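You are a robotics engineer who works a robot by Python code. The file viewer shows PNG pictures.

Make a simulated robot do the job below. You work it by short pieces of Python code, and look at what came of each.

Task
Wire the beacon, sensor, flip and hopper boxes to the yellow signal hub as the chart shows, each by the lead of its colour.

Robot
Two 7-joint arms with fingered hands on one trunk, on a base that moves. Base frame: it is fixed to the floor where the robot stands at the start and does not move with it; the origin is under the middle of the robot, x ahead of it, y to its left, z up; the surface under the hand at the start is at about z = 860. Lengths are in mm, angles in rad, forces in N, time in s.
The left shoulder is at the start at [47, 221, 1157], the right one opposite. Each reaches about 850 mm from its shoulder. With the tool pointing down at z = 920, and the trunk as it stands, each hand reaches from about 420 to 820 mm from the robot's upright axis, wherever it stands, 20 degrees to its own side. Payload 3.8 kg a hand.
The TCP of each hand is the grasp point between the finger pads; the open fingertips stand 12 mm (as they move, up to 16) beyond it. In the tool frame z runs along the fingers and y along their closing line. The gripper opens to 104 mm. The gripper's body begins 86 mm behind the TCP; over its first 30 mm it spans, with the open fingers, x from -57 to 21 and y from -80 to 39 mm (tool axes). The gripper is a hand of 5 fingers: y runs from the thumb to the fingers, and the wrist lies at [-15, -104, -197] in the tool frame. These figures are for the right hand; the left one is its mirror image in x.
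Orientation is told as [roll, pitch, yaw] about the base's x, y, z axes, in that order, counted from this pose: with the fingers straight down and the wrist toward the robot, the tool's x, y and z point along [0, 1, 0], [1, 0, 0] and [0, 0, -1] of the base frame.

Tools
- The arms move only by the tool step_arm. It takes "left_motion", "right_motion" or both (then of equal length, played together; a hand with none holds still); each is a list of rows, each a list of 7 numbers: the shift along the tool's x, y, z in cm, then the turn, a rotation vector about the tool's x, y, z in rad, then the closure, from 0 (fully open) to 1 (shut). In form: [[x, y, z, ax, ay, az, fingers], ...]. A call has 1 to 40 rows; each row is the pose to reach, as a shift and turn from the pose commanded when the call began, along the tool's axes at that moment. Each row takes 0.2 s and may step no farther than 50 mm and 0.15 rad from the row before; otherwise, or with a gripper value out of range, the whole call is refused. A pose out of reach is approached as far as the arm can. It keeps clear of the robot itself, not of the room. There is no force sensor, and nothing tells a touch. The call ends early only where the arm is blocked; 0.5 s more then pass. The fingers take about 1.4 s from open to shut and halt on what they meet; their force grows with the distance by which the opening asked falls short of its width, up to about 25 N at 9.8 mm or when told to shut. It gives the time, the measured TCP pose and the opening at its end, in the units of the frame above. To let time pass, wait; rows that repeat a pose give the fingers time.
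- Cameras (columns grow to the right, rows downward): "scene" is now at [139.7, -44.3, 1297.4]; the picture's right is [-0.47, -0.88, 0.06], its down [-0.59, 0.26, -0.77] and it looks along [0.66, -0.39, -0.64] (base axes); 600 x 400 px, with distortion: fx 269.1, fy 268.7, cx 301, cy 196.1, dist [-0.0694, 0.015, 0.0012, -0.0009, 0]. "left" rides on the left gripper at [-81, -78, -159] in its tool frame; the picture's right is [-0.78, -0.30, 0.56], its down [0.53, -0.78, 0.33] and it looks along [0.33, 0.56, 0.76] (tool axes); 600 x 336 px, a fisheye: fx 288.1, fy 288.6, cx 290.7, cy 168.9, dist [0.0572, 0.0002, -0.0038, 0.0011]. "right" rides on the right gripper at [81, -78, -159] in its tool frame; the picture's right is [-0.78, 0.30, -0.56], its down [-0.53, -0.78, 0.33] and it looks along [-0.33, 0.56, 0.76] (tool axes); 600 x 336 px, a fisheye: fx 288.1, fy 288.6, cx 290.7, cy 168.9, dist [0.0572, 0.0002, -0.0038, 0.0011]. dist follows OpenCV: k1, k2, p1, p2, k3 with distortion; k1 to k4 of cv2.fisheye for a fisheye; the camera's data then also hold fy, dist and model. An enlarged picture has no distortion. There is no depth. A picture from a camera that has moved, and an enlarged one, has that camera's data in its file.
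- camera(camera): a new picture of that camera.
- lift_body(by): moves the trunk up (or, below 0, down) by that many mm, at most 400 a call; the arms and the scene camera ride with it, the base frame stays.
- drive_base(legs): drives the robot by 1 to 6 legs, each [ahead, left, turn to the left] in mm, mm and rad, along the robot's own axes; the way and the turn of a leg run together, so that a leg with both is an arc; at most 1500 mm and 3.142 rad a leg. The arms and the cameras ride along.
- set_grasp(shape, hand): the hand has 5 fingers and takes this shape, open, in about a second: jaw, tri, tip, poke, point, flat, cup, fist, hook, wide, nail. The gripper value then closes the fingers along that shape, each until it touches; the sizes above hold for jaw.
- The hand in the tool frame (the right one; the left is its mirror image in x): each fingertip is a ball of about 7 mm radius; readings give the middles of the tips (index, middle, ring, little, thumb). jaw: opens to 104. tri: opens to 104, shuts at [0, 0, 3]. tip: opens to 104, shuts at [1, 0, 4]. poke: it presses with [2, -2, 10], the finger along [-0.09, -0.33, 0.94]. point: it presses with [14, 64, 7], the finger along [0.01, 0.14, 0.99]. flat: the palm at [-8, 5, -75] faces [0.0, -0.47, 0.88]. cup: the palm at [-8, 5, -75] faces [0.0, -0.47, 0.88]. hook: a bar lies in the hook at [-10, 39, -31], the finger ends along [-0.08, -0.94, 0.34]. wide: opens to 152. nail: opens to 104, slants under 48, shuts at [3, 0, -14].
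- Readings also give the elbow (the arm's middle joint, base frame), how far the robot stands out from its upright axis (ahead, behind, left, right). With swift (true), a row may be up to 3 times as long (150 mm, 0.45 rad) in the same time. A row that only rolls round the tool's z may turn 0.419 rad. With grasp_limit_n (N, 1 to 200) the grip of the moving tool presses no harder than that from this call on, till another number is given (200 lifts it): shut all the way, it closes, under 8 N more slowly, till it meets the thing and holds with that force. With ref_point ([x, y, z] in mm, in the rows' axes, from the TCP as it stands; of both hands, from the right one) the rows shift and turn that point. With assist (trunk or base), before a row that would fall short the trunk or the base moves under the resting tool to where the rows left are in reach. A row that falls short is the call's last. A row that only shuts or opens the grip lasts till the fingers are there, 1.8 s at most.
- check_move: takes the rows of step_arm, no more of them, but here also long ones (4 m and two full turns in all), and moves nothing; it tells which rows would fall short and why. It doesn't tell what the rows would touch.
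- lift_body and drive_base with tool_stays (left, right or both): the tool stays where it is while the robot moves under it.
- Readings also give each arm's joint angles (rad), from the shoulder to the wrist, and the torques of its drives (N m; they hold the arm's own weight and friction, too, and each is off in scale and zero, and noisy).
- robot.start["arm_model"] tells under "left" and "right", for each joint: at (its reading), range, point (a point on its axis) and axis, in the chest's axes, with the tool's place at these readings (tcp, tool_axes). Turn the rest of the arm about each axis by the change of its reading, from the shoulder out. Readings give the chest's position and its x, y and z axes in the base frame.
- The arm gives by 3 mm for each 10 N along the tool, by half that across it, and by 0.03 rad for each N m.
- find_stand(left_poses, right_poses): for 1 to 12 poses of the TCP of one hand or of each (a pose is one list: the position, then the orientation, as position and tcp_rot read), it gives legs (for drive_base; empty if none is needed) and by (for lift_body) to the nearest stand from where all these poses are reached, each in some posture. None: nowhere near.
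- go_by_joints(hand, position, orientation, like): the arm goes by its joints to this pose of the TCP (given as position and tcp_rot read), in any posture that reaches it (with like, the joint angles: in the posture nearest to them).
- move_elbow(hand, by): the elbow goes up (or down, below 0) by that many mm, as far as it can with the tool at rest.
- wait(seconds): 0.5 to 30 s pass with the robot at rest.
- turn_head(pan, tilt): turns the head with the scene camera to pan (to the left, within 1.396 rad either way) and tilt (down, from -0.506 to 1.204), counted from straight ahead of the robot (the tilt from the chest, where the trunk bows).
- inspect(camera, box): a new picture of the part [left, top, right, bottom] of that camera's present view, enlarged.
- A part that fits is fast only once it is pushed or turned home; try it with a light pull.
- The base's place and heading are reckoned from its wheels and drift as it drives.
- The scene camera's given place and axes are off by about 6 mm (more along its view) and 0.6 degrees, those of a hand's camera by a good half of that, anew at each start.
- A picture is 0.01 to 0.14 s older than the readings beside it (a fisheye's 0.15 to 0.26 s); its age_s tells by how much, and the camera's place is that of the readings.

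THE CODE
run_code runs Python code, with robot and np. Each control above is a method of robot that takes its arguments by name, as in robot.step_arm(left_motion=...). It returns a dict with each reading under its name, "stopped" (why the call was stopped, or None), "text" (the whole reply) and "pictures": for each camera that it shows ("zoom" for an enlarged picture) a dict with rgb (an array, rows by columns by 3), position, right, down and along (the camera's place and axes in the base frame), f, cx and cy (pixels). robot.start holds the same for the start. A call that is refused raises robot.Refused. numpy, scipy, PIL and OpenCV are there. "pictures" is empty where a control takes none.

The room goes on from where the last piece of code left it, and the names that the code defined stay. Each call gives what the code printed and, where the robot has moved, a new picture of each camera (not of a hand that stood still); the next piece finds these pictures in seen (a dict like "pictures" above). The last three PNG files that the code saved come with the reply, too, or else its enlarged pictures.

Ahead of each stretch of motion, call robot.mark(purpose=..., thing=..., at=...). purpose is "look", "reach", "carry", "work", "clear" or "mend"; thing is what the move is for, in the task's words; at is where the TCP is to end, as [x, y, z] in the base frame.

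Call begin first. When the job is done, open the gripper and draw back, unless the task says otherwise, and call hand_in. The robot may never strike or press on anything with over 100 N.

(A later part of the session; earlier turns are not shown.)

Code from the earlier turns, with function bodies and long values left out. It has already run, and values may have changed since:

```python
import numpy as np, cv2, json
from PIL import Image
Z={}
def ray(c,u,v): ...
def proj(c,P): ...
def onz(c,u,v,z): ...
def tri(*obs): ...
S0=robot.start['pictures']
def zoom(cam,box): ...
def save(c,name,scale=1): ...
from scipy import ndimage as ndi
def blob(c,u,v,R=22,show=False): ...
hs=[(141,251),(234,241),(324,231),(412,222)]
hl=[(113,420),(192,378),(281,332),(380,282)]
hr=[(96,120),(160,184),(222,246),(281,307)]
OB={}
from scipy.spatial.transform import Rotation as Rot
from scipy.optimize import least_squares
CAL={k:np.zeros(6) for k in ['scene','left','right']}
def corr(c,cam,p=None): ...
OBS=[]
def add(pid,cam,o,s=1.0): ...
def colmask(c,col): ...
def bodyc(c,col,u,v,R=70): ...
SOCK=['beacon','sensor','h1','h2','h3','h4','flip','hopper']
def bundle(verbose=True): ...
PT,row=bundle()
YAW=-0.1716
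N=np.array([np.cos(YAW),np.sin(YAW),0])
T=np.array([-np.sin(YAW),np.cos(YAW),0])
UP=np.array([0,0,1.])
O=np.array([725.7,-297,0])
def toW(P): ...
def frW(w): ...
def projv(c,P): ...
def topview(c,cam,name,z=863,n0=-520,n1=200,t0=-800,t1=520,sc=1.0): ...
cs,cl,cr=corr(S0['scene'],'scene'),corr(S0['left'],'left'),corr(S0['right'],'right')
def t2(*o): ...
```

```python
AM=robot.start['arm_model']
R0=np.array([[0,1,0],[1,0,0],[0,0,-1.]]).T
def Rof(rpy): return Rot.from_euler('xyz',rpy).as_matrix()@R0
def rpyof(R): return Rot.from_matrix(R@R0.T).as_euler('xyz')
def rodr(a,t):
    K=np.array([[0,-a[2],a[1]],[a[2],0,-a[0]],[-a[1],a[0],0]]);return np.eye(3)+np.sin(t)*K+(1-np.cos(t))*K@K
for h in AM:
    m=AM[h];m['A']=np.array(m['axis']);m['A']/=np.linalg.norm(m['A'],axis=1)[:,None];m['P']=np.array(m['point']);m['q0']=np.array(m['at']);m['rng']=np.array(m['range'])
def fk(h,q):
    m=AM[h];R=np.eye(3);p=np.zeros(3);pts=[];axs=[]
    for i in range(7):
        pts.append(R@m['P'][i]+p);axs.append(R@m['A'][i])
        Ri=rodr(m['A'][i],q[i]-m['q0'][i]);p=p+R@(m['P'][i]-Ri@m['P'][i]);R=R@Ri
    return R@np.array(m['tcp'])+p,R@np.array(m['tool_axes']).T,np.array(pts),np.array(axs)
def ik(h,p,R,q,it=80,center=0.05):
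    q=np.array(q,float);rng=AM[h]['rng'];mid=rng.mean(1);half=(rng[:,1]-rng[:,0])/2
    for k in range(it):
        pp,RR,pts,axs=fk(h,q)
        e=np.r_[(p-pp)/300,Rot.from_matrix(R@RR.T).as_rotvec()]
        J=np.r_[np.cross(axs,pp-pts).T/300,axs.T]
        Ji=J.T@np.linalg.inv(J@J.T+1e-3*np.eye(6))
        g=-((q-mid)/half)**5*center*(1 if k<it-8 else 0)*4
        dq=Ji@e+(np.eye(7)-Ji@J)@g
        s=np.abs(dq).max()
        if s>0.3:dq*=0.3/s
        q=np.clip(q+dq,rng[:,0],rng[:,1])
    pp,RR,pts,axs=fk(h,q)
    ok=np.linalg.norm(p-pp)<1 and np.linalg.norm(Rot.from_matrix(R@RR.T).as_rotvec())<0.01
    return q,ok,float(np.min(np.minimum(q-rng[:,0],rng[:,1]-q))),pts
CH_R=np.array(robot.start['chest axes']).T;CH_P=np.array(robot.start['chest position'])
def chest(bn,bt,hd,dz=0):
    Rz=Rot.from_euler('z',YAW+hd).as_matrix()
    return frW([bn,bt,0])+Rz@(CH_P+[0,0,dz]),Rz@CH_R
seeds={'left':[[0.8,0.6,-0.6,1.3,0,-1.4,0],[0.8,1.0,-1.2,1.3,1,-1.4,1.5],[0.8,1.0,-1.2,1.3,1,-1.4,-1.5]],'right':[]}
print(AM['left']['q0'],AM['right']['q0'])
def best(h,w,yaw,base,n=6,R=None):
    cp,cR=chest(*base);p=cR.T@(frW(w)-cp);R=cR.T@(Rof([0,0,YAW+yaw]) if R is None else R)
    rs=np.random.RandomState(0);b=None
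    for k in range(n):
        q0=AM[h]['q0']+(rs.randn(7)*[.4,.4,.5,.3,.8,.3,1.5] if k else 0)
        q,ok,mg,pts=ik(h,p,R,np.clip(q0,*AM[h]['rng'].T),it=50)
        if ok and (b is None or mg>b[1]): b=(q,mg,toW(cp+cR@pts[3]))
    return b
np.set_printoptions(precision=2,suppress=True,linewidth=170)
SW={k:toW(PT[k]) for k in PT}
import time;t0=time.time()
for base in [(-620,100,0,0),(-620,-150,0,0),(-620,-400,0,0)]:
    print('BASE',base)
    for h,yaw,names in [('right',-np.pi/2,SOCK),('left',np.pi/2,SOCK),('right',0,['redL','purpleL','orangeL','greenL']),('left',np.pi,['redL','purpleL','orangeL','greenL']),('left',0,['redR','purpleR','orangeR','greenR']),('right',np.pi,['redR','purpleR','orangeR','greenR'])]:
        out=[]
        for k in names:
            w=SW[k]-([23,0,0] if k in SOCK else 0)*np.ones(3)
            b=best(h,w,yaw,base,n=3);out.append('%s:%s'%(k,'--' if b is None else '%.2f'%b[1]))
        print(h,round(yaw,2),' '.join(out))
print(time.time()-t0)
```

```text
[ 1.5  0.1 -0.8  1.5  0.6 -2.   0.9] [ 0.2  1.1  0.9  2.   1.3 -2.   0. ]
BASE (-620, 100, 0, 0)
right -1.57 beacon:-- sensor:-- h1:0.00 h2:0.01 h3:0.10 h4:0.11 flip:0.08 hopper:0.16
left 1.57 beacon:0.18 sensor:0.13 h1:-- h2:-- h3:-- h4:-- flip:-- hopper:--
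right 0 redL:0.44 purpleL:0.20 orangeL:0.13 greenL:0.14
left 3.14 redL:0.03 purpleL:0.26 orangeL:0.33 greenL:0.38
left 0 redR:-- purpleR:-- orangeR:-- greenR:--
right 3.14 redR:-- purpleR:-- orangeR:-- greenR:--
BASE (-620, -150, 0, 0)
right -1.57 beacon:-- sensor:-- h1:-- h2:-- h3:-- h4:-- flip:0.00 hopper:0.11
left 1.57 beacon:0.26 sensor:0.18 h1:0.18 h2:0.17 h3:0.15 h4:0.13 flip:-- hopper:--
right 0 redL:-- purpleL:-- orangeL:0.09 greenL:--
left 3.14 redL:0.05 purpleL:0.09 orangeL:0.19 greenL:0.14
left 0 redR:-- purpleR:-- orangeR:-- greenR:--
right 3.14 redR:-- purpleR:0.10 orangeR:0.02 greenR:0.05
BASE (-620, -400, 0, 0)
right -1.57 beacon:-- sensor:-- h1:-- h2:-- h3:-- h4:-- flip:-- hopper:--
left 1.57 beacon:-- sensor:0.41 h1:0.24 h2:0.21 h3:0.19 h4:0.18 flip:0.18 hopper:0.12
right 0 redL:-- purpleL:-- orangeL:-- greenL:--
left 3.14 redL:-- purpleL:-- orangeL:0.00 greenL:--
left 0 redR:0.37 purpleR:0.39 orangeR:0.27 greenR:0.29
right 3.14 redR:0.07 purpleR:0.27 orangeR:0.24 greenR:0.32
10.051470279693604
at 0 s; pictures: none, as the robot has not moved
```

```python
for base in [(-600,100,0,150),(-600,-20,0,150),(-600,-150,0,150),(-600,-300,0,150),(-600,-400,0,150)]:
    print('BASE',base)
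    for h,yaw,names in [('right',-np.pi/2,SOCK),('left',np.pi/2,SOCK),('right',0,['redL','purpleL','orangeL','greenL']),('left',np.pi,['redL','purpleL','orangeL','greenL']),('left',0,['redR','purpleR','orangeR','greenR']),('right',np.pi,['redR','purpleR','orangeR','greenR'])]:
        out=[]
        for k in names:
            w=SW[k]-([23,0,0] if k in SOCK else 0)*np.ones(3)
            b=best(h,w,yaw,base,n=4);out.append('%s:%s'%(k,'--' if b is None else '%.2f'%b[1]))
        print(h,round(yaw,2),' '.join(out))
base=(-600,-150,0,150)
for h,k,yaw in [('left','redL',np.pi),('left','greenL',np.pi),('left','h4',np.pi/2),('left','beacon',np.pi/2),('right','greenR',np.pi),('right','hopper',-np.pi/2)]:
    w=SW[k]-([23,0,0] if k in SOCK else 0)*np.ones(3);print(h,k,best(h,w,yaw,base,n=8))
import inspect as _i
print([m for m in dir(robot) if not m.startswith('_')])
```

```text
BASE (-600, 100, 0, 150)
right -1.57 beacon:-- sensor:-- h1:0.17 h2:0.13 h3:0.13 h4:0.15 flip:0.28 hopper:0.47
left 1.57 beacon:0.23 sensor:0.25 h1:-- h2:-- h3:-- h4:-- flip:-- hopper:--
right 0 redL:0.63 purpleL:0.45 orangeL:0.38 greenL:0.40
left 3.14 redL:-- purpleL:0.38 orangeL:0.43 greenL:0.47
left 0 redR:-- purpleR:-- orangeR:-- greenR:--
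right 3.14 redR:-- purpleR:-- orangeR:-- greenR:--
BASE (-600, -20, 0, 150)
right -1.57 beacon:-- sensor:-- h1:-- h2:-- h3:-- h4:0.17 flip:0.16 hopper:0.31
left 1.57 beacon:0.27 sensor:0.23 h1:0.26 h2:-- h3:-- h4:-- flip:-- hopper:--
right 0 redL:0.36 purpleL:0.17 orangeL:0.40 greenL:0.29
left 3.14 redL:0.22 purpleL:0.34 orangeL:0.41 greenL:0.42
left 0 redR:-- purpleR:-- orangeR:-- greenR:--
right 3.14 redR:-- purpleR:0.05 orangeR:-- greenR:--
BASE (-600, -150, 0, 150)
right -1.57 beacon:-- sensor:-- h1:-- h2:-- h3:-- h4:-- flip:0.19 hopper:0.17
left 1.57 beacon:0.44 sensor:0.26 h1:0.23 h2:0.23 h3:0.23 h4:0.24 flip:-- hopper:--
right 0 redL:-- purpleL:-- orangeL:0.08 greenL:--
left 3.14 redL:0.19 purpleL:0.30 orangeL:0.35 greenL:0.35
left 0 redR:-- purpleR:-- orangeR:-- greenR:--
right 3.14 redR:-- purpleR:0.30 orangeR:0.17 greenR:0.33
BASE (-600, -300, 0, 150)
right -1.57 beacon:-- sensor:-- h1:-- h2:-- h3:-- h4:-- flip:-- hopper:0.15
left 1.57 beacon:0.31 sensor:0.45 h1:0.29 h2:0.26 h3:0.24 h4:0.23 flip:0.24 hopper:--
right 0 redL:-- purpleL:-- orangeL:-- greenL:--
left 3.14 redL:-- purpleL:-- orangeL:0.29 greenL:0.21
left 0 redR:-- purpleR:0.32 orangeR:-- greenR:0.12
right 3.14 redR:0.20 purpleR:0.36 orangeR:0.33 greenR:0.37
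BASE (-600, -400, 0, 150)
right -1.57 beacon:-- sensor:-- h1:-- h2:-- h3:-- h4:-- flip:-- hopper:--
left 1.57 beacon:-- sensor:0.65 h1:0.41 h2:0.35 h3:0.30 h4:0.26 flip:0.23 hopper:0.15
right 0 redL:-- purpleL:-- orangeL:-- greenL:--
left 3.14 redL:-- purpleL:-- orangeL:0.00 greenL:--
left 0 redR:0.31 purpleR:0.45 orangeR:0.32 greenR:0.35
right 3.14 redR:0.22 purpleR:0.38 orangeR:0.38 greenR:0.43
left redL (array([ 1.28,  0.44, -1.55,  0.77,  1.62, -1.8 , -2.81]), 0.19348919598745384, array([-299.62,  170.43, 1194.31]))
left greenL (array([ 0.92,  1.11, -1.4 ,  1.89,  1.53, -1.64, -2.37]), 0.3658325251829164, array([-438.04,  321.63, 1202.95]))
left h4 (array([ 1.31, -0.16, -1.52,  0.55,  0.8 , -1.74,  2.33]), 0.2444893568225992, array([-289.28,   -2.56, 1200.03]))
left beacon (array([ 0.78,  0.1 ,  0.28,  1.03, -0.71, -1.49,  1.26]), 0.5055115017990053, array([-353.62,  110.76, 1094.75]))
right greenR (array([ 0.66,  1.29, -1.1 ,  1.8 ,  1.48, -1.68, -2.66]), 0.32694393311613923, array([-486.6 , -643.05, 1222.34]))
right hopper (array([ 0.78, -0.08, -0.29,  1.05, -0.53, -1.84,  1.73]), 0.16668107729272807, array([-354.26, -338.86, 1093.1 ]))
['Refused', 'start']
at 0 s; pictures: none, as the robot has not moved
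```

```python
print('leg foot (right cam)',toW(onz(cr,62/2,318/2,0)))
for z in [100,200,300,400]:
    print(z,'base edge',[onz(cr,u/2,v/2,z) for u,v in [(0,432),(60,480),(100,540),(130,570),(90,620),(30,668)]])
for z in [0,400,800]:
    print(z,'front-left leg',toW(onz(cs,230/2,675/2,z)),toW(onz(cs,345/2,798/2,z)),'| rear-left',toW(onz(cs,352/2,650/2,z)),toW(onz(cs,352/2,770/2,z)))
    print(z,'right legs',toW(onz(cs,1190/2,460/2,z)),toW(onz(cs,1075/2,570/2,z)),toW(onz(cs,1035/2,475/2,z)))
Z['leg']=zoom('scene',[30,280,230,400]);Z['leg2']=zoom('scene',[450,190,600,320]);Z['leg3']=zoom('right',[0,80,200,336])
pl=[list(frW(SW[k]-[23,0,0]))+[0,0,YAW-np.pi/2] for k in ['h1','h2','h3','h4']]+[list(PT[k])+[0,0,YAW] for k in ['redL','purpleL','orangeL','greenL']]
print(robot.find_stand(right_poses=[[float(x) for x in p] for p in pl])['text'])
```

```text
leg foot (right cam) [-311.96  393.32    0.  ]
100 base edge [array([222.76,  69.31, 100.  ]), array([216.94, -80.05, 100.  ]), array([ 165.87, -200.61,  100.  ]), array([ 147.9 , -274.75,  100.  ]), array([  30.34, -250.99,  100.  ]), array([-106.01, -190.31,  100.  ])]
200 base edge [array([225.92,  29.16, 200.  ]), array([ 220.59, -107.66,  200.  ]), array([ 173.8, -218.1,  200. ]), array([ 157.35, -286.01,  200.  ]), array([  49.66, -264.24,  200.  ]), array([ -75.23, -208.66,  200.  ])]
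300 base edge [array([229.07, -11.  , 300.  ]), array([ 224.24, -135.27,  300.  ]), array([ 181.74, -235.58,  300.  ]), array([ 166.79, -297.26,  300.  ]), array([  68.98, -277.5 ,  300.  ]), array([ -44.46, -227.01,  300.  ])]
400 base edge [array([232.23, -51.15, 400.  ]), array([ 227.89, -162.88,  400.  ]), array([ 189.68, -253.06,  400.  ]), array([ 176.24, -308.52,  400.  ]), array([  88.3 , -290.75,  400.  ]), array([ -13.69, -245.36,  400.  ])]
0 front-left leg [ 67.35 718.82   0.  ] [-244.59  464.29    0.  ] | rear-left [ 60.01 454.06   0.  ] [-197.58  451.45    0.  ]
0 right legs [  -74.54 -2551.58     0.  ] [ -286.44 -1563.6      0.  ] [   46.26 -1792.88     0.  ]
400 front-left leg [-144.06  542.58  400.  ] [-359.83  366.53  400.  ] | rear-left [-149.13  359.46  400.  ] [-327.31  357.65  400.  ]
400 right legs [ -242.2  -1719.54   400.  ] [ -388.77 -1036.15   400.  ] [ -158.64 -1194.75   400.  ]
800 front-left leg [-355.47  366.35  800.  ] [-475.06  268.77  800.  ] | rear-left [-358.28  264.85  800.  ] [-457.04  263.84  800.  ]
800 right legs [-409.86 -887.5   800.  ] [-491.11 -508.71  800.  ] [-363.55 -596.62  800.  ]
legs: [[150.0, -225.0, 0.0], [0.0, 0.0, 0.262]]
by: -100.0
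at 0 s; pictures: scene, 020_zoom.png, 021_zoom.png, 022_zoom.png
```

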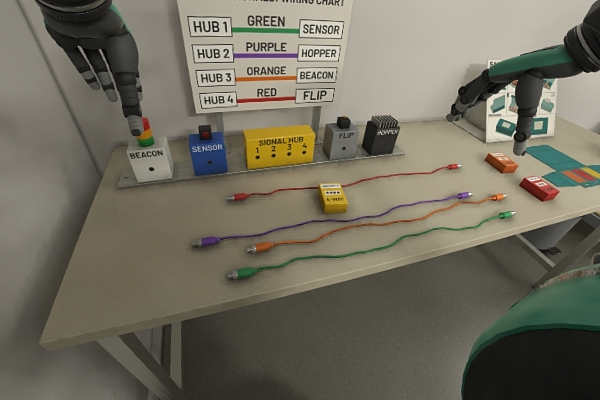

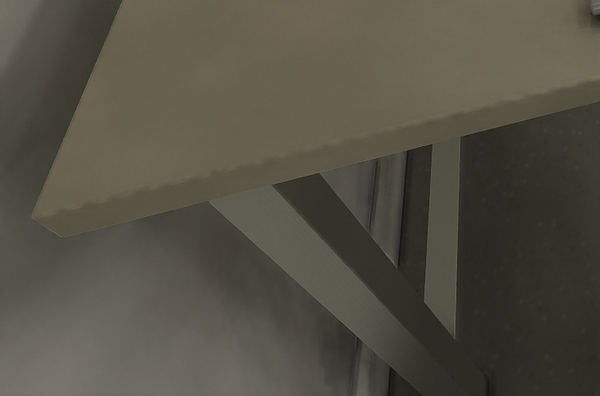

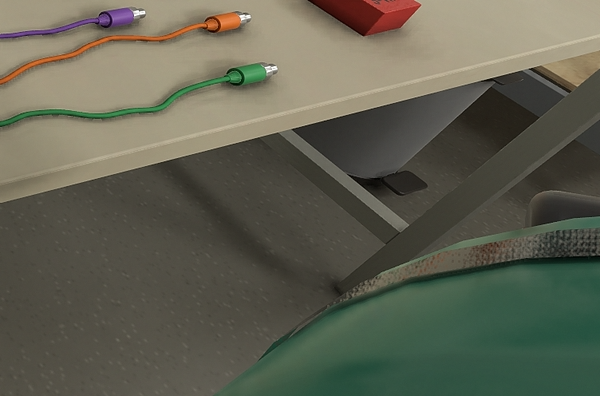

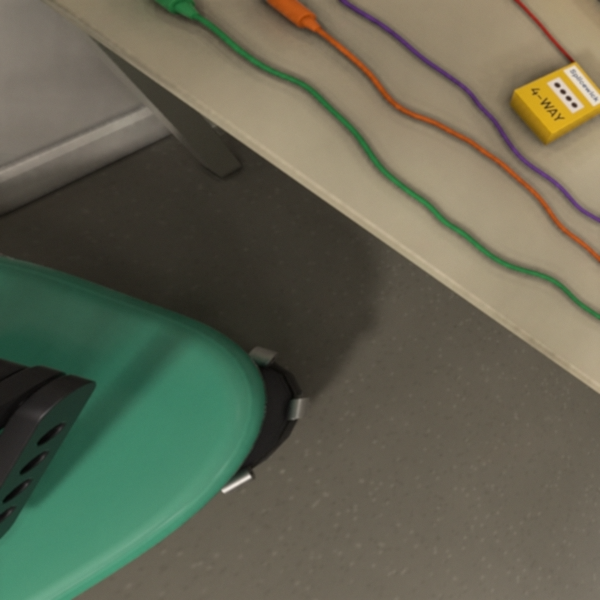

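```python
def ikm(h,p,R,q0):
    # maximise the joint margin
    rng=AM[h]['rng']
    q,ok,mg,pts=ik(h,p,R,q0,it=30)
    return q,ok,mg,pts
def evalstand(h,base,poses):
    cp,cR=chest(*base);out=[]
    for w,yaw,seed in poses:
        q,ok,mg,pts=ikm(h,cR.T@(frW(w)-cp),cR.T@Rof([0,0,YAW+yaw]),seed)
        out.append(min(mg,q[3]-0.35) if ok else -1)
    return np.array(out)
sI=[1.0,0.0,-0.3,1.0,-0.5,-1.7,1.7];sP=[1.0,0.4,0.9,1.2,-0.9,-1.6,-0.5]
print(best('right',SW['h2']-[23,0,0],-np.pi/2,(-560,100,0.17,100),n=8));print(best('right',SW['greenL'],0,(-560,100,0.17,100),n=8));print(best('right',SW['redL'],0,(-560,100,0.17,100),n=8))
print(best('left',SW['flip']-[23,0,0],np.pi/2,(-560,-380,0,100),n=8));print(best('left',SW['greenR'],0,(-560,-380,0,100),n=8));print(best('left',SW['redR'],0,(-560,-380,0,100),n=8))
```

```text
None
(array([-0.61,  0.  , -0.84,  2.34, -0.98, -1.29,  0.77]), 0.1694800397715217, array([-658.68, -119.1 , 1028.85]))
(array([ 0.13,  0.09, -0.53,  2.02, -0.34, -1.47,  0.67]), 0.4894447593729152, array([-447.99, -114.82,  965.67]))
(array([ 1.51,  0.39, -1.75,  1.34,  1.1 , -1.83,  2.56]), 0.18054938225933248, array([-237.27,  -72.34, 1199.14]))
(array([-0.11, -0.15, -1.22,  1.88, -0.87, -1.59,  0.99]), 0.24677456168083522, array([-569.99, -230.16,  979.25]))
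(array([ 1.15, -0.09, -1.59,  1.37,  0.38, -1.46,  1.55]), 0.3079209901933736, array([-266.44, -214.44, 1107.08]))
at 0 s; pictures: none, as the robot has not moved
```

```python
def ik2(h,p,R,q0):
    rng=AM[h]['rng']
    def f(q):
        pp,RR,pts,axs=fk(h,q)
        mg=np.minimum(q-rng[:,0],rng[:,1]-q)
        return np.r_[(pp-p),300*Rot.from_matrix(RR@R.T).as_rotvec(),1.5*np.exp(-mg/0.3)]
    def jac(q):
        pp,RR,pts,axs=fk(h,q)
        lo,hi=q-rng[:,0],rng[:,1]-q;mg=np.minimum(lo,hi);sg=np.where(lo<hi,1,-1)
        return np.r_[np.cross(axs,pp-pts).T,300*axs.T,np.diag(-1.5/0.3*np.exp(-mg/0.3)*sg)]
    s=least_squares(f,np.clip(q0,rng[:,0]+1e-3,rng[:,1]-1e-3),jac=jac,bounds=(rng[:,0],rng[:,1]),max_nfev=60)
    q=s.x;return q,np.linalg.norm(s.fun[:6])<0.5,float(np.min(np.minimum(q-rng[:,0],rng[:,1]-q))),fk(h,q)[2]
def evalstand(h,base,poses,verbose=False):
    cp,cR=chest(*base);out=[]
    for w,yaw,seed in poses:
        q,ok,mg,pts=ik2(h,cR.T@(frW(w)-cp),cR.T@Rof([0,0,YAW+yaw]),seed)
        out.append(mg if ok else -1)
        if verbose: print(w,yaw,ok,q,toW(cp+cR@pts[3]))
    return np.array(out)
sI=[1.2,0.0,-1.0,1.0,0.5,-1.7,2.0];sP=[0.3,0.2,-0.6,1.9,-0.4,-1.5,0.7]
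P1=[(SW[k]-[d,0,0],-np.pi/2,sI) for k in ['h1','h4'] for d in (23,110)]+[(SW[k],0,sP) for k in ['redL','purpleL','greenL']]
P2=[(SW[k]-[d,0,0],np.pi/2,sI) for k in ['beacon','hopper'] for d in (23,110)]+[(SW[k],0,sP) for k in ['redR','orangeR','greenR']]
t0=time.time()
for bn in (-640,-580):
  for bt in (40,130):
    for hd in (0.17,0.45):
      for dz in (0,150):
        print('R',(bn,bt,hd,dz),evalstand('right',(bn,bt,hd,dz),P1))
for bn in (-620,-560):
  for bt in (-420,-340):
    for hd in (0.17,-0.1,-0.4):
      for dz in (150,):
        print('L',(bn,bt,hd,dz),evalstand('left',(bn,bt,hd,dz),P2))
print(time.time()-t0)
```

```text
R (-640, 40, 0.17, 0) [0.2  0.26 0.3  0.27 0.32 0.13 0.21]
R (-640, 40, 0.17, 150) [-1.    0.25  0.3   0.24  0.62  0.45  0.49]
R (-640, 40, 0.45, 0) [0.25 0.08 0.24 0.15 0.26 0.17 0.1 ]
R (-640, 40, 0.45, 150) [0.33 0.05 0.26 0.14 0.6  0.44 0.39]
R (-640, 130, 0.17, 0) [ 0.28  0.25  0.29  0.27  0.32  0.21 -1.  ]
R (-640, 130, 0.17, 150) [0.34 0.22 0.43 0.33 0.72 0.52 0.3 ]
R (-640, 130, 0.45, 0) [ 0.25  0.1   0.22  0.11  0.3   0.14 -1.  ]
R (-640, 130, 0.45, 150) [0.34 0.1  0.19 0.25 0.57 0.43 0.17]
R (-580, 40, 0.17, 0) [0.26 0.11 0.3  0.11 0.22 0.15 0.2 ]
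R (-580, 40, 0.17, 150) [0.28 0.04 0.32 0.1  0.58 0.41 0.48]
R (-580, 40, 0.45, 0) [0.15 0.   0.21 0.   0.22 0.16 0.06]
R (-580, 40, 0.45, 150) [ 0.13 -1.    0.2   0.04  0.54  0.42  0.36]
R (-580, 130, 0.17, 0) [ 0.3   0.09  0.29  0.23  0.26  0.22 -1.  ]
R (-580, 130, 0.17, 150) [0.31 0.07 0.39 0.21 0.61 0.5  0.24]
R (-580, 130, 0.45, 0) [ 0.18 -1.    0.14  0.02  0.11  0.03 -1.  ]
R (-580, 130, 0.45, 150) [0.16 0.   0.32 0.17 0.41 0.34 0.14]
L (-620, -420, 0.17, 150) [-1.   -1.   -1.    0.2   0.13  0.25  0.39]
L (-620, -420, -0.1, 150) [-1.   -1.    0.34  0.2   0.47  0.39  0.44]
L (-620, -420, -0.4, 150) [-1.    0.63  0.29  0.06  0.56  0.41  0.46]
L (-620, -340, 0.17, 150) [-1.    0.48 -1.   -1.   -1.   -1.    0.16]
L (-620, -340, -0.1, 150) [-1.    0.67 -1.    0.24  0.17  0.19  0.29]
L (-620, -340, -0.4, 150) [0.54 0.71 0.32 0.02 0.55 0.32 0.35]
L (-560, -420, 0.17, 150) [-1.    0.43  0.1   0.21  0.24  0.27  0.4 ]
L (-560, -420, -0.1, 150) [-1.    0.81  0.29  0.04  0.49  0.36  0.43]
L (-560, -420, -0.4, 150) [ 0.24  0.84  0.11 -1.    0.47  0.4   0.45]
L (-560, -340, 0.17, 150) [-1.    0.65 -1.    0.07 -1.    0.    0.18]
L (-560, -340, -0.1, 150) [0.72 0.64 0.28 0.03 0.25 0.18 0.25]
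L (-560, -340, -0.4, 150) [ 0.76  0.71  0.09 -1.    0.45  0.3   0.3 ]
10.631312847137451
at 0 s; pictures: none, as the robot has not moved
```

```python
robot.mark(purpose='reach',thing='red lead, hub-end plug',at=[float(x) for x in PT['redL']])
r=robot.set_grasp(shape='tri',hand='right');print(r['text'])
```

```text
t: 0.9
left_position: [542.4, -15.5, 1145.7]
left_tcp_rot: [0.002, -0.001, 0.001]
left_width: 104.0
left_shape: jaw
left_fingertips: [[-5.6, 57.8, 3.3], [11.7, 59.1, 4.0], [28.4, 59.7, -0.4], [42.9, 56.8, -18.9], [0.3, -58.5, 1.8]]
left_joint angles: [1.511, 0.079, -0.766, 1.546, 0.595, -2.009, 0.866]
left_joint torques: [15.88, -1.32, 7.85, 1.13, -0.27, 0.28, 0.0]
left_elbow: [340.1, 225.7, 1122.5]
right_position: [339.4, -489.9, 1131.7]
right_tcp_rot: [0.0, 0.001, 0.002]
right_width: 102.1
right_shape: tri
right_fingertips: [[8.2, 58.3, 3.5], [-9.5, 59.7, 4.7], [-24.7, -8.0, -50.0], [-35.9, -9.8, -55.2], [-0.5, -58.6, 2.6]]
right_joint angles: [0.211, 1.08, 0.935, 2.019, 1.307, -2.011, 0.044]
right_joint torques: [5.3, 13.08, 5.2, 2.2, -0.09, 0.86, 0.05]
right_elbow: [71.9, -490.2, 1043.3]
trunk travel left (down, up): [-234.0, 222.0]
robot x, y, heading: [1.0, -2.3, 0.004]
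stands out: [619.0, 316.0, 294.0, 553.0]
chest position: [8.6, 0.9, 1162.7]
chest axes: [[0.9915, 0.0, -0.1303], [0.0, 1.0, 0.0001], [0.1303, -0.0001, 0.9915]]
head pan, tilt: [-0.489, 0.576]
at 1 s; pictures: scene
```

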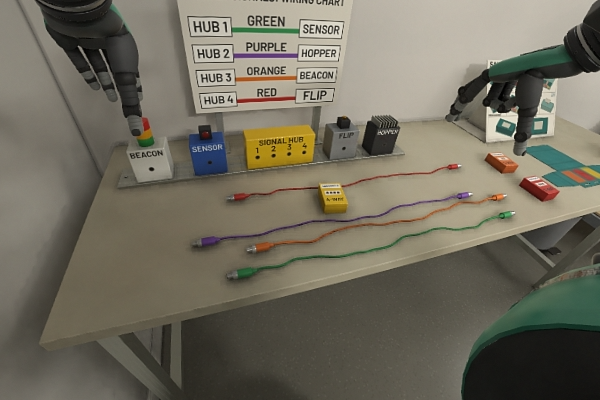

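```python
Z['hand']=zoom('scene',[430,20,600,165])
Z['hand2']=zoom('right',[220,100,440,330])
c=corr(Z['s_pl'],'scene')
# green plug landmarks along its axis (pixels on the axis line)
for nm,(u,v) in dict(tip=(255,303),collar=(293,295),body0=(318,290),body1=(403,275),relief=(435,267)).items():
    print(nm,toW(onz(c,u,v,869.8)))
o,d=ray(c,360,282);dist=np.linalg.norm(PT['greenL']-o);print('mm/px',(PT['greenL']-o)@c['along']/c['f'])
save(Z['s_pl'],'pl2.png',2)
```

```text
tip [-325.31  162.57  869.8 ]
collar [-325.44  151.21  869.8 ]
body0 [-325.61  143.67  869.8 ]
body1 [-326.94  117.69  869.8 ]
relief [-326.6   107.57  869.8 ]
mm/px 0.31123024872713184
at 1 s; pictures: pl2.png
```

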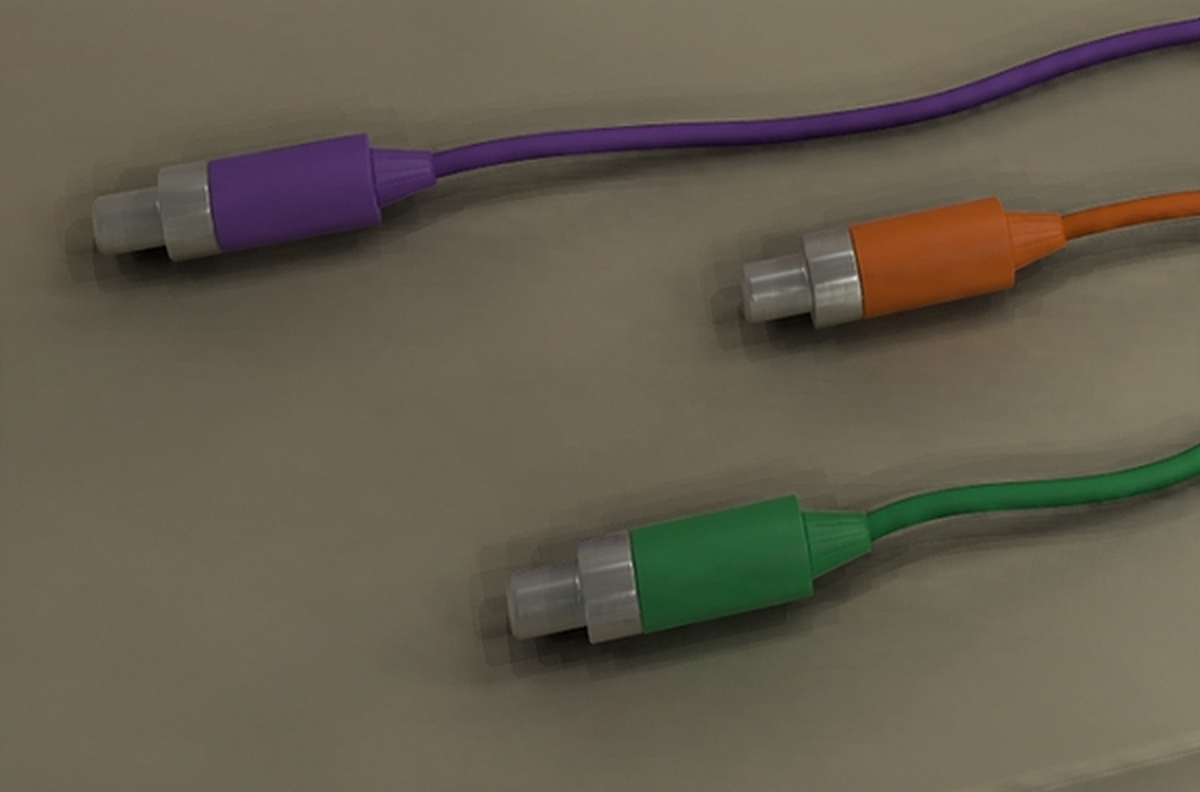

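```python
save(Z['hand'],'h1.png',1.5);save(Z['hand2'],'h2.png',1.3)
Z['hand3']=zoom('scene',[20,0,200,150]);save(Z['hand3'],'h3.png',1.5)
```

```text
at 1 s; pictures: h1.png, h2.png, h3.png
```

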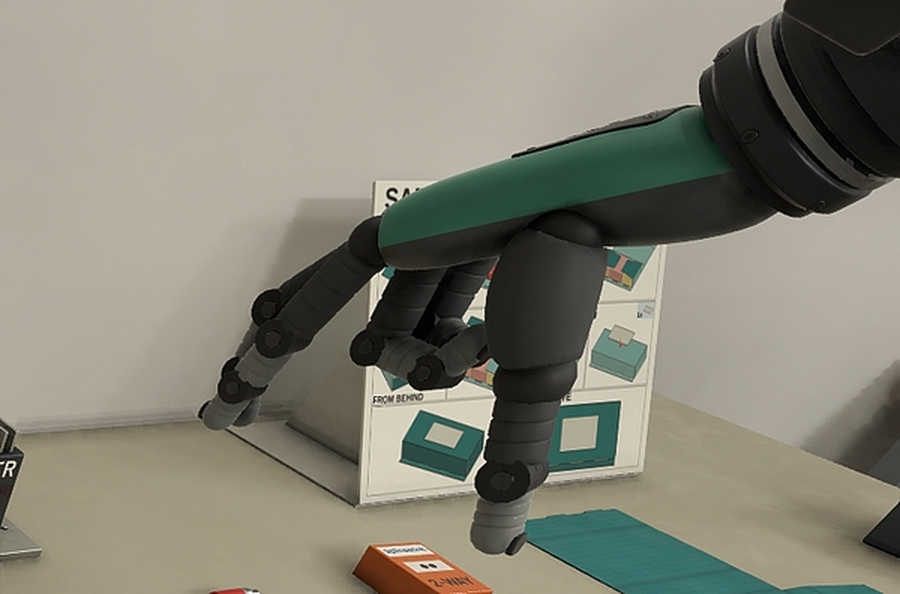

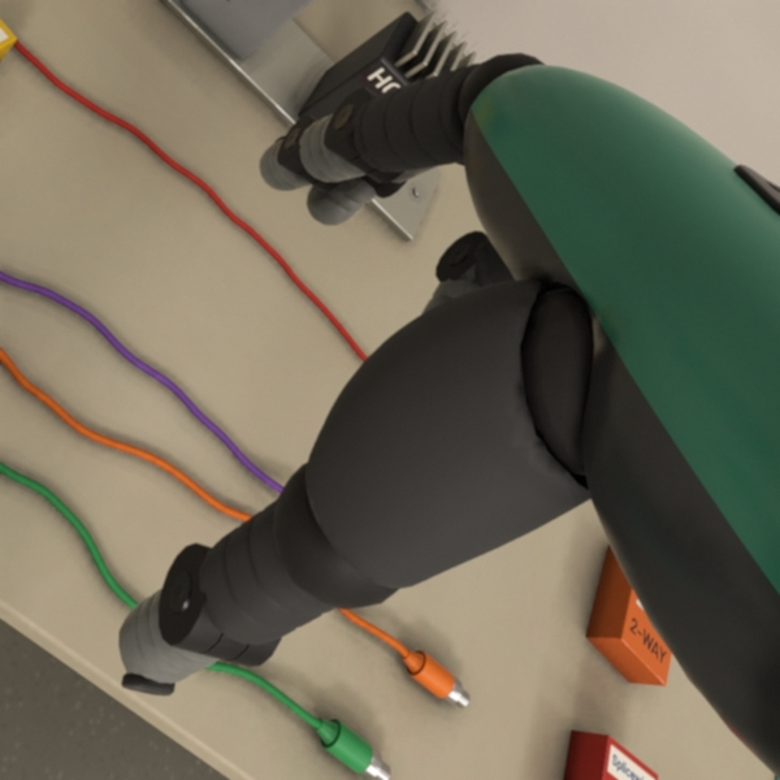

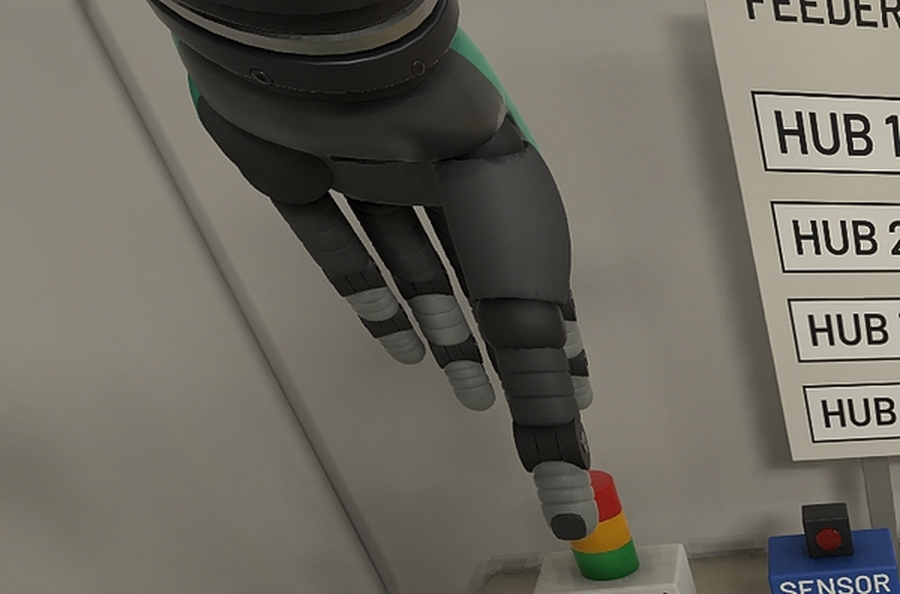

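```python
c=corr(Z['leg3'],'right')
print('wall foot',toW(onz(c,0,215,0)),toW(onz(c,170,138,0)))
def state():
    return robot.wait(seconds=0.5)
ST=r
def pose(h,st=None):
    st=ST if st is None else st
    return np.array(st[h+'_position'],float),Rof(st[h+'_tcp_rot'])
def rows_from(p0,Ra,wps):
    return [[*map(float,Ra.T@(p-p0)/10),*map(float,Rot.from_matrix(Ra.T@R).as_rotvec()),float(g)] for p,R,g in wps]
PITCH=0.06
def Rgrip(h,axis_yaw,pitch=PITCH):
    # axis_yaw: base-frame direction of the plug's tip; index side toward the tip; hand leaning back by pitch
    a=np.array([np.cos(axis_yaw),np.sin(axis_yaw),0]);s=1 if h=='right' else -1
    z=-UP*np.cos(pitch)+a*np.sin(pitch);x=s*(a*np.cos(pitch)+UP*np.sin(pitch))
    return np.c_[x,np.cross(z,x),z]
print(rpyof(Rgrip('right',YAW+np.pi/2)),rpyof(Rgrip('right',YAW)),rpyof(Rgrip('left',YAW)))
def emu(base,p,R):
    Rz=Rot.from_euler('z',YAW+base[2]).as_matrix()
    return Rz.T@(p-frW([base[0],base[1],0]))+np.array([1,-2.3,-base[3]]),Rz.T@R
def trial(h,base,wps):
    p0,Ra=pose(h)
    rows=rows_from(p0,Ra,[(*emu(base,frW(w),Rgrip(h,YAW+y)),0.7) for w,y in wps])
    return robot.check_move(**{h+'_motion':rows})['text']
for base in [(-630,90,0.17,120),(-640,120,0.17,60)]:
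  print(base)
  print(trial('right',base,[([-110,107,960],np.pi/2),([-110,107,872],np.pi/2),([-130,80,960],np.pi/2*0.8),([-150,-87,940],0),([-100,-87,908],0),([-23,-87,908],0),([-40,-87,990],0),
     ([-325,128,960],np.pi/2),([-325,128,872],np.pi/2),([-300,100,1000],np.pi/2*.8),([-150,45,950],0),([-100,45,908],0),([-23,45,908],0)]))
```

```text
wall foot [-553.61  517.35    0.  ] [-315.24  508.31    0.  ]
[ 0.06  0.   -0.17] [ 0.06  0.   -1.74] [-0.06  0.    1.4 ]
(-630, 90, 0.17, 120)
right hand would fall short: row 11, 12, 13 (row 11: the arm would meet the robot's body; short by 121.0 mm and 0.908 rad; another posture of the arm reaches the last pose; with assist the robot looks for a place from which the rows are in reach)
right fingertips at the last pose, as now bent (base frame): [[591.0, -208.0, 786.0], [574.0, -206.0, 784.0], [566.0, -137.0, 837.0], [555.0, -133.0, 842.0], [603.0, -91.0, 787.0]]
(-640, 120, 0.17, 60)
right hand would fall short: row 8, 10 (row 8: joint 4 at its end (1 is at the shoulder); short by 43.0 mm and 0.192 rad; another posture of the arm reaches the last pose; with assist the robot looks for a place from which the rows are in reach)
right fingertips at the last pose, as now bent (base frame): [[595.0, -239.0, 846.0], [578.0, -237.0, 844.0], [571.0, -168.0, 897.0], [560.0, -164.0, 902.0], [607.0, -123.0, 847.0]]
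at 1 s; pictures: scene
```

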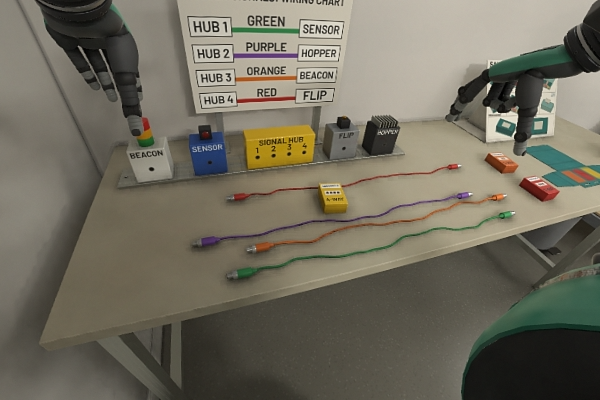

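```python
def Rins(h,axis_yaw,roll=0,pitch=PITCH):
    a=np.array([np.cos(axis_yaw),np.sin(axis_yaw),0]);s=1 if h=='right' else -1
    return rodr(a,s*roll)@Rgrip(h,axis_yaw,pitch)
print('wrist with roll .3',toW(O+Rins('right',YAW,0.3)@[-15,-104,-197]))
def trial(h,base,wps,other=None):
    p0,Ra=pose(h)
    rows=rows_from(p0,Ra,[(*emu(base,frW(w),Rins(h,YAW+y,ro)),0.7) for w,y,ro in wps])
    kw={h+'_motion':rows}
    if other is not None:
        oh='left' if h=='right' else 'right';kw[oh+'_motion']=rows_from(*pose(oh),[(np.array(other[0],float),Rof(other[1]),0)]*len(rows))
    t=robot.check_move(**kw)['text']
    return ' | '.join(l[:170] for l in t.split('\n') if 'fingertips' not in l)
def seq1(col,sock,ro):
    p=SW[col+'L'];t=SW[sock][1]
    return [([p[0],p[1],950],np.pi/2,0),([p[0],p[1],872],np.pi/2,0),([p[0],p[1]-10,940],np.pi/2*.95,0),([-160,t,950],0.3,ro),([-100,t,908],0,ro),([-23,t,908],0,ro),([-40,t,970],0,ro)]
t0=time.time()
for ro in (0,0.3):
  for base in [(-670,60,0.17,120),(-660,0,0.3,120),(-690,100,0.17,0),(-660,100,0.17,150),(-620,0,0.17,150)]:
    print(ro,base)
    for col,sock in [('green','h1'),('red','h4')]:
        print('   ',col,trial('right',base,seq1(col,sock,ro),other=([420,280,1120],[0,0,0])))
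print(time.time()-t0)
```

```text
wrist with roll .3 [-26.79  41.51 217.74]
0 (-670, 60, 0.17, 120)
    green right hand would fall short: row 1, 2, 3, 4, 6 (row 1: joint 4 at its end (1 is at the shoulder); short by 413.0 mm and 0.122 rad; another posture of the arm reaches the 
    red every row is in reach
0 (-660, 0, 0.3, 120)
    green right hand would fall short: row 1, 2, 3, 4, 6 (row 1: joint 4 at its end (1 is at the shoulder); short by 426.0 mm and 0.227 rad; another posture of the arm reaches the 
    red every row is in reach
0 (-690, 100, 0.17, 0)
    green right hand would fall short: row 1, 2, 3, 4, 5, 6, 7 (row 1: joint 4 at its end (1 is at the shoulder); short by 308.0 mm and 0.105 rad; the last pose is in reach with th
    red every row is in reach
0 (-660, 100, 0.17, 150)
    green right hand would fall short: row 1, 2, 3, 4 (row 1: joint 4 at its end (1 is at the shoulder); short by 402.0 mm and 0.122 rad; another posture of the arm reaches the las
    red every row is in reach
0 (-620, 0, 0.17, 150)
    green right hand would fall short: row 1, 2, 3, 4, 5, 6, 7 (row 1: joint 4 at its end (1 is at the shoulder); short by 497.0 mm and 0.122 rad; another posture of the arm reache
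    red every row is in reach
0.3 (-670, 60, 0.17, 120)
    green right hand would fall short: row 1, 2, 3, 4 (row 1: joint 4 at its end (1 is at the shoulder); short by 413.0 mm and 0.122 rad; another posture of the arm reaches the las
    red every row is in reach
0.3 (-660, 0, 0.3, 120)
    green right hand would fall short: row 1, 2, 3, 4 (row 1: joint 4 at its end (1 is at the shoulder); short by 426.0 mm and 0.227 rad; another posture of the arm reaches the las
    red every row is in reach
0.3 (-690, 100, 0.17, 0)
    green right hand would fall short: row 1, 2, 3, 4 (row 1: joint 4 at its end (1 is at the shoulder); short by 308.0 mm and 0.105 rad; another posture of the arm reaches the las
    red every row is in reach
0.3 (-660, 100, 0.17, 150)
    green right hand would fall short: row 1, 2, 3, 4 (row 1: joint 4 at its end (1 is at the shoulder); short by 402.0 mm and 0.122 rad; another posture of the arm reaches the las
    red every row is in reach
0.3 (-620, 0, 0.17, 150)
    green right hand would fall short: row 1, 2, 3, 4 (row 1: joint 4 at its end (1 is at the shoulder); short by 497.0 mm and 0.122 rad; another posture of the arm reaches the las
    red every row is in reach
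15.483075380325317
at 1 s; pictures: scene
```

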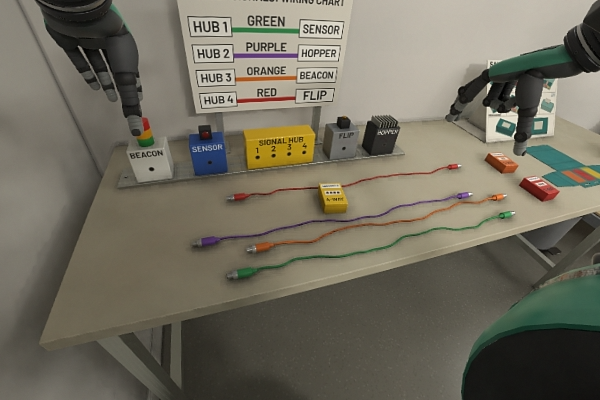

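```python
import re
def trial(h,base,wps,other=None):
    p0,Ra=pose(h)
    rows=rows_from(p0,Ra,[(*emu(base,frW(w),Rins(h,YAW+y,ro)),0.7) for w,y,ro in wps])
    kw={h+'_motion':rows}
    if other is not None:
        oh='left' if h=='right' else 'right';kw[oh+'_motion']=rows_from(*pose(oh),[(np.array(other[0],float),Rof(other[1]),0)]*len(rows))
    t=robot.check_move(**kw)['text']
    return ' | '.join(l[:150].replace('hand would fall short','') for l in t.split('\n') if 'fingertips' not in l)
via=[([-130,-100,1080],np.pi/2,0)]
for ro in (0,0.3):
  for base in [(-670,60,0.17,120),(-660,0,0.3,120),(-690,100,0.17,0),(-660,100,0.17,150),(-650,40,0.17,200),(-690,60,0.3,60)]:
    print(ro,base)
    print('   ',trial('right',base,via+seq1('green','h1',ro)+seq1('purple','h2',ro)+seq1('orange','h3',ro),other=([420,280,1120],[0,0,0])))
```

```text
0 (-670, 60, 0.17, 120)
    right : row 5, 6, 7 (row 5: the arm would meet the robot's body; short by 38.0 mm and 0.244 rad; another posture of the arm reach
0 (-660, 0, 0.3, 120)
    right : row 5, 6, 7, 8, 9, 12, 13, 14, 19, 20 (row 5: the arm would meet the robot's body; short by 67.0 mm and 0.454 rad; anothe
0 (-690, 100, 0.17, 0)
    right : row 3, 4, 5, 6, 7, 8, 9, 10, 11, 12, 13, 14, 15, 16, 20, 21, 22 (row 3: joint 1, 2 at its end (1 is at the shoulder); sho
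0 (-660, 100, 0.17, 150)
    every row is in reach
0 (-650, 40, 0.17, 200)
    right : row 7, 8, 14 (row 7: the arm is stretched; short by 43.0 mm and 0.0 rad; another posture of the arm reaches the last pose
0 (-690, 60, 0.3, 60)
    every row is in reach
0.3 (-670, 60, 0.17, 120)
    every row is in reach
0.3 (-660, 0, 0.3, 120)
    right : row 5, 6, 7, 8, 9, 12, 13, 19, 20 (row 5: the arm would meet the robot's body; short by 64.0 mm and 0.436 rad; another po
0.3 (-690, 100, 0.17, 0)
    right : row 3, 4, 6, 7, 8, 9, 10, 11, 12, 14, 15, 16, 21, 22 (row 3: joint 1, 2 at its end (1 is at the shoulder); short by 49.0 
0.3 (-660, 100, 0.17, 150)
    every row is in reach
0.3 (-650, 40, 0.17, 200)
    every row is in reach
0.3 (-690, 60, 0.3, 60)
    every row is in reach
at 1 s; pictures: scene
```

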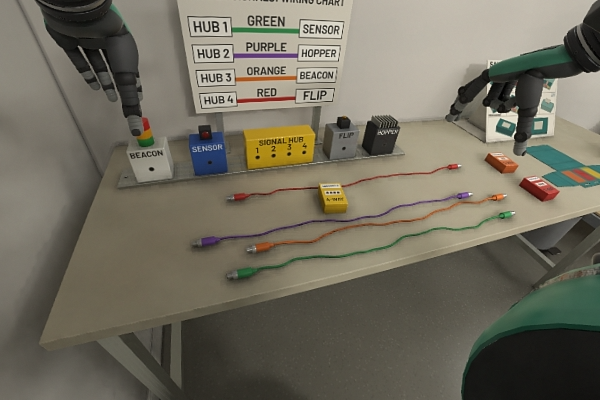

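```python
def vplane(c,a,b):
    o,d1=ray(c,a[0]/2,a[1]/2);o,d2=ray(c,b[0]/2,b[1]/2);d=(d1+d2);return toW(o)[:2],np.array([d@N,d@T])
(o1,d1),(o2,d2)=vplane(cs,(35,0),(200,355)),vplane(cl,(135,0),(525,255))
s=np.linalg.solve(np.c_[d1,-d2],o2-o1);print('wall corner',o1+s[0]*d1)
robot.mark(purpose='reach',thing='red lead, hub-end plug',at=[float(x) for x in PT['redL']])
r=robot.lift_body(by=140);print(r['stopped'],r['chest position'],r['chest axes'],r['left_position'],r['right_position'],r['stands out'])
ST=r
```

```text
wall corner [222.86 524.72]
None [-24.4, -0.7, 1303.9] [[0.9998, 0.0, -0.0197], [0.0, 1.0, 0.0003], [0.0197, -0.0003, 0.9998]] [543.0, -15.4, 1284.7] [339.0, -490.9, 1270.6] [619.0, 316.0, 294.0, 553.0]
at 3 s; pictures: scene, right, left
```

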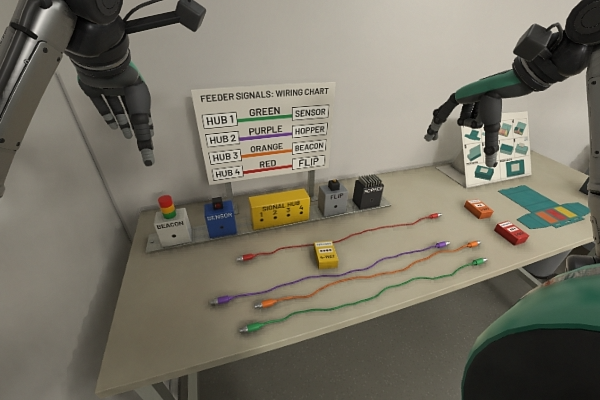

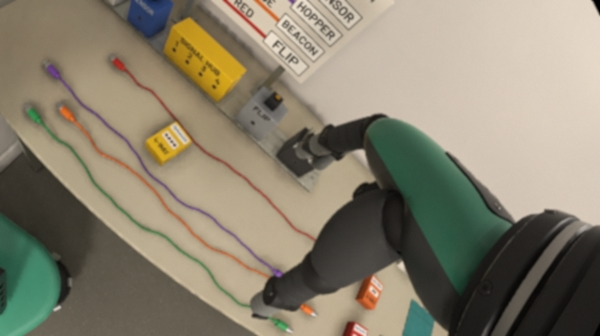

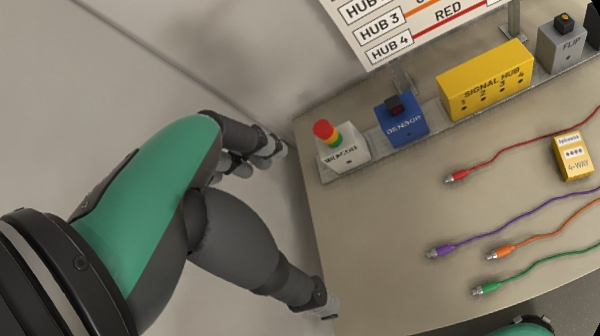

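```python
def zoom_at(cam,c,P,half=40):
    u,v=proj(corr(c,cam),P);H,W=c['rgb'].shape[:2]
    if not(6<u<W-6 and 6<v<H-6): return None
    hx=half*(1.25 if cam=='scene' else 1);hy=half*(0.83 if cam=='scene' else 1)
    x0=int(np.clip(u-hx,0,W-2*hx));y0=int(np.clip(v-hy,0,H-2*hy))
    return zoom(cam,[x0,y0,x0+2*hx,y0+2*hy])
def find_sock(z,cam,P,search=4.0):
    c=corr(z,cam);u,v=proj(c,P)
    th=np.linspace(0,2*np.pi,24,endpoint=False)
    def ring(r): return np.array([proj(c,P+r*(np.cos(a)*T+np.sin(a)*UP)) for a in th])-[u,v]
    g=ndi.gaussian_filter(z['rgb'].astype(float).mean(2),0.7)
    pxmm=z['f']/((P-c['position'])@c['along'])
    # template match: dark disc, lighter ring
    inn=np.r_[ring(2),ring(4.2),ring(5)];out=np.r_[ring(6.8),ring(7.5)]
    S=int(search*pxmm)+2
    du,dv=np.meshgrid(np.arange(-S,S+1),np.arange(-S,S+1))
    def samp(pts,du,dv): return ndi.map_coordinates(g,[v+dv[...,None]+pts[:,1],u+du[...,None]+pts[:,0]],order=1,mode='nearest')
    a=samp(inn,du,dv);sc=samp(out,du,dv).mean(-1)-a.mean(-1)-a.std(-1)
    i=np.unravel_index(sc.argmax(),sc.shape);cu,cv_=float(du[i]),float(dv[i])
    # refine on the edge
    r1=ring(1.0);rs=np.linspace(3.5,8.5,51)
    for it in range(3):
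        pts=[]
        for d in r1:
            prof=ndi.map_coordinates(g,[v+cv_+rs*d[1],u+cu+rs*d[0]],order=1,mode='nearest')
            lo=np.median(prof[:8]);hi=prof[15:40].max();k=np.argmax(prof>(lo+hi)/2)
            pts.append(rs[k] if k>0 else np.nan)
        pts=np.array(pts);ok=np.isfinite(pts)
        if ok.sum()<16: return None
        A=np.c_[np.ones(24),np.cos(th),np.sin(th)][ok]
        co=least_squares(lambda x:A@x-pts[ok],[6,0,0],loss='cauchy',f_scale=0.2);rms=np.median(np.abs(co.fun));co=co.x
        sh=co[1]*r1[0]+co[2]*r1[6];cu+=sh[0];cv_+=sh[1]
    return dict(u=u+cu,v=v+cv_,dpx=np.array([cu,cv_]),dmm=np.array([cu,cv_])/pxmm,r=co[0],rms=rms,sc=sc.max(),pxmm=pxmm)
def montage(tiles,name,w=200):
    if not tiles: return
    tiles=[cv2.resize(t,(w,w),interpolation=cv2.INTER_AREA) for t in tiles]
    while len(tiles)%6 and len(tiles)>6: tiles.append(np.zeros_like(tiles[0]))
    Image.fromarray(np.vstack([np.hstack(tiles[i:i+6]) for i in range(0,len(tiles),6)])).save(name)
def tile(z,u,v,R=60,mark=True):
    im=cv2.getRectSubPix(z['rgb'].astype(np.uint8),(2*R+1,2*R+1),(float(u),float(v)))
    if mark: cv2.circle(im,(R,R),2,(0,255,255),-1)
    return im
def survey(cams,names,search=4.0,name='sv.png'):
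    out=[];tiles=[]
    for cam in cams:
        c=robot.camera(camera=cam)['pictures'][cam]
        for k in names:
            z=zoom_at(cam,c,PT[k],half=40 if cam=='scene' else 26)
            if z is None: continue
            f=find_sock(z,cam,PT[k],search)
            if f is None: print(cam,k,'none');continue
            good=f['rms']<0.25 and 5.0<f['r']<6.8 and f['sc']>5
            print(cam,k,'d mm',f['dmm'],'r %.2f rms %.2f sc %.0f px/mm %.1f'%(f['r'],f['rms'],f['sc'],f['pxmm']),'' if good else 'BAD')
            if good: out.append((k,cam,z,f['u'],f['v'],0.25*f['pxmm']));tiles.append(tile(z,f['u'],f['v'],R=int(14*f['pxmm'])))
    montage(tiles,name);return out
o2=survey(['scene','left','right'],SOCK)
```

```text
scene beacon d mm [0.45 0.13] r 5.79 rms 0.01 sc 88 px/mm 2.0 
scene sensor d mm [0.5  0.03] r 5.35 rms 0.05 sc 24 px/mm 1.9 
scene h1 d mm [0.35 0.02] r 5.61 rms 0.03 sc 57 px/mm 1.9 
scene h2 d mm [0.33 0.05] r 5.60 rms 0.01 sc 61 px/mm 1.8 
scene h3 d mm [0.27 0.03] r 5.60 rms 0.01 sc 63 px/mm 1.8 
scene h4 d mm [0.21 0.18] r 5.60 rms 0.04 sc 66 px/mm 1.8 
scene flip d mm [0.2  0.08] r 5.50 rms 0.00 sc 60 px/mm 1.7 
scene hopper d mm [-0.   -0.04] r 5.17 rms 0.07 sc 3 px/mm 1.7 BAD
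left beacon d mm [0.64 0.15] r 5.82 rms 0.03 sc 81 px/mm 3.6 
left sensor d mm [0.86 0.03] r 5.44 rms 0.06 sc 26 px/mm 4.0 
left h1 d mm [ 1.15 -0.01] r 5.61 rms 0.01 sc 57 px/mm 4.4 
left h2 d mm [ 1.29 -0.08] r 5.61 rms 0.02 sc 61 px/mm 4.1 
left h3 d mm [ 1.35 -0.16] r 5.62 rms 0.03 sc 58 px/mm 3.8 
left h4 d mm [ 1.54 -0.16] r 5.61 rms 0.02 sc 72 px/mm 3.5 
left flip d mm [ 2.23 -0.57] r 5.53 rms 0.04 sc 53 px/mm 2.6 
right sensor d mm [ 0.69 -2.13] r 5.34 rms 0.06 sc 24 px/mm 3.5 
right h1 d mm [ 0.75 -2.  ] r 5.54 rms 0.05 sc 54 px/mm 3.7 
right h2 d mm [ 0.88 -2.  ] r 5.52 rms 0.03 sc 59 px/mm 3.6 
right h3 d mm [ 0.91 -2.  ] r 5.52 rms 0.02 sc 65 px/mm 3.5 
right h4 d mm [ 0.92 -2.  ] r 5.50 rms 0.02 sc 70 px/mm 3.5 
right flip d mm [ 1.08 -1.98] r 5.43 rms 0.05 sc 57 px/mm 3.3 
right hopper none
at 3 s; pictures: sv.png
```

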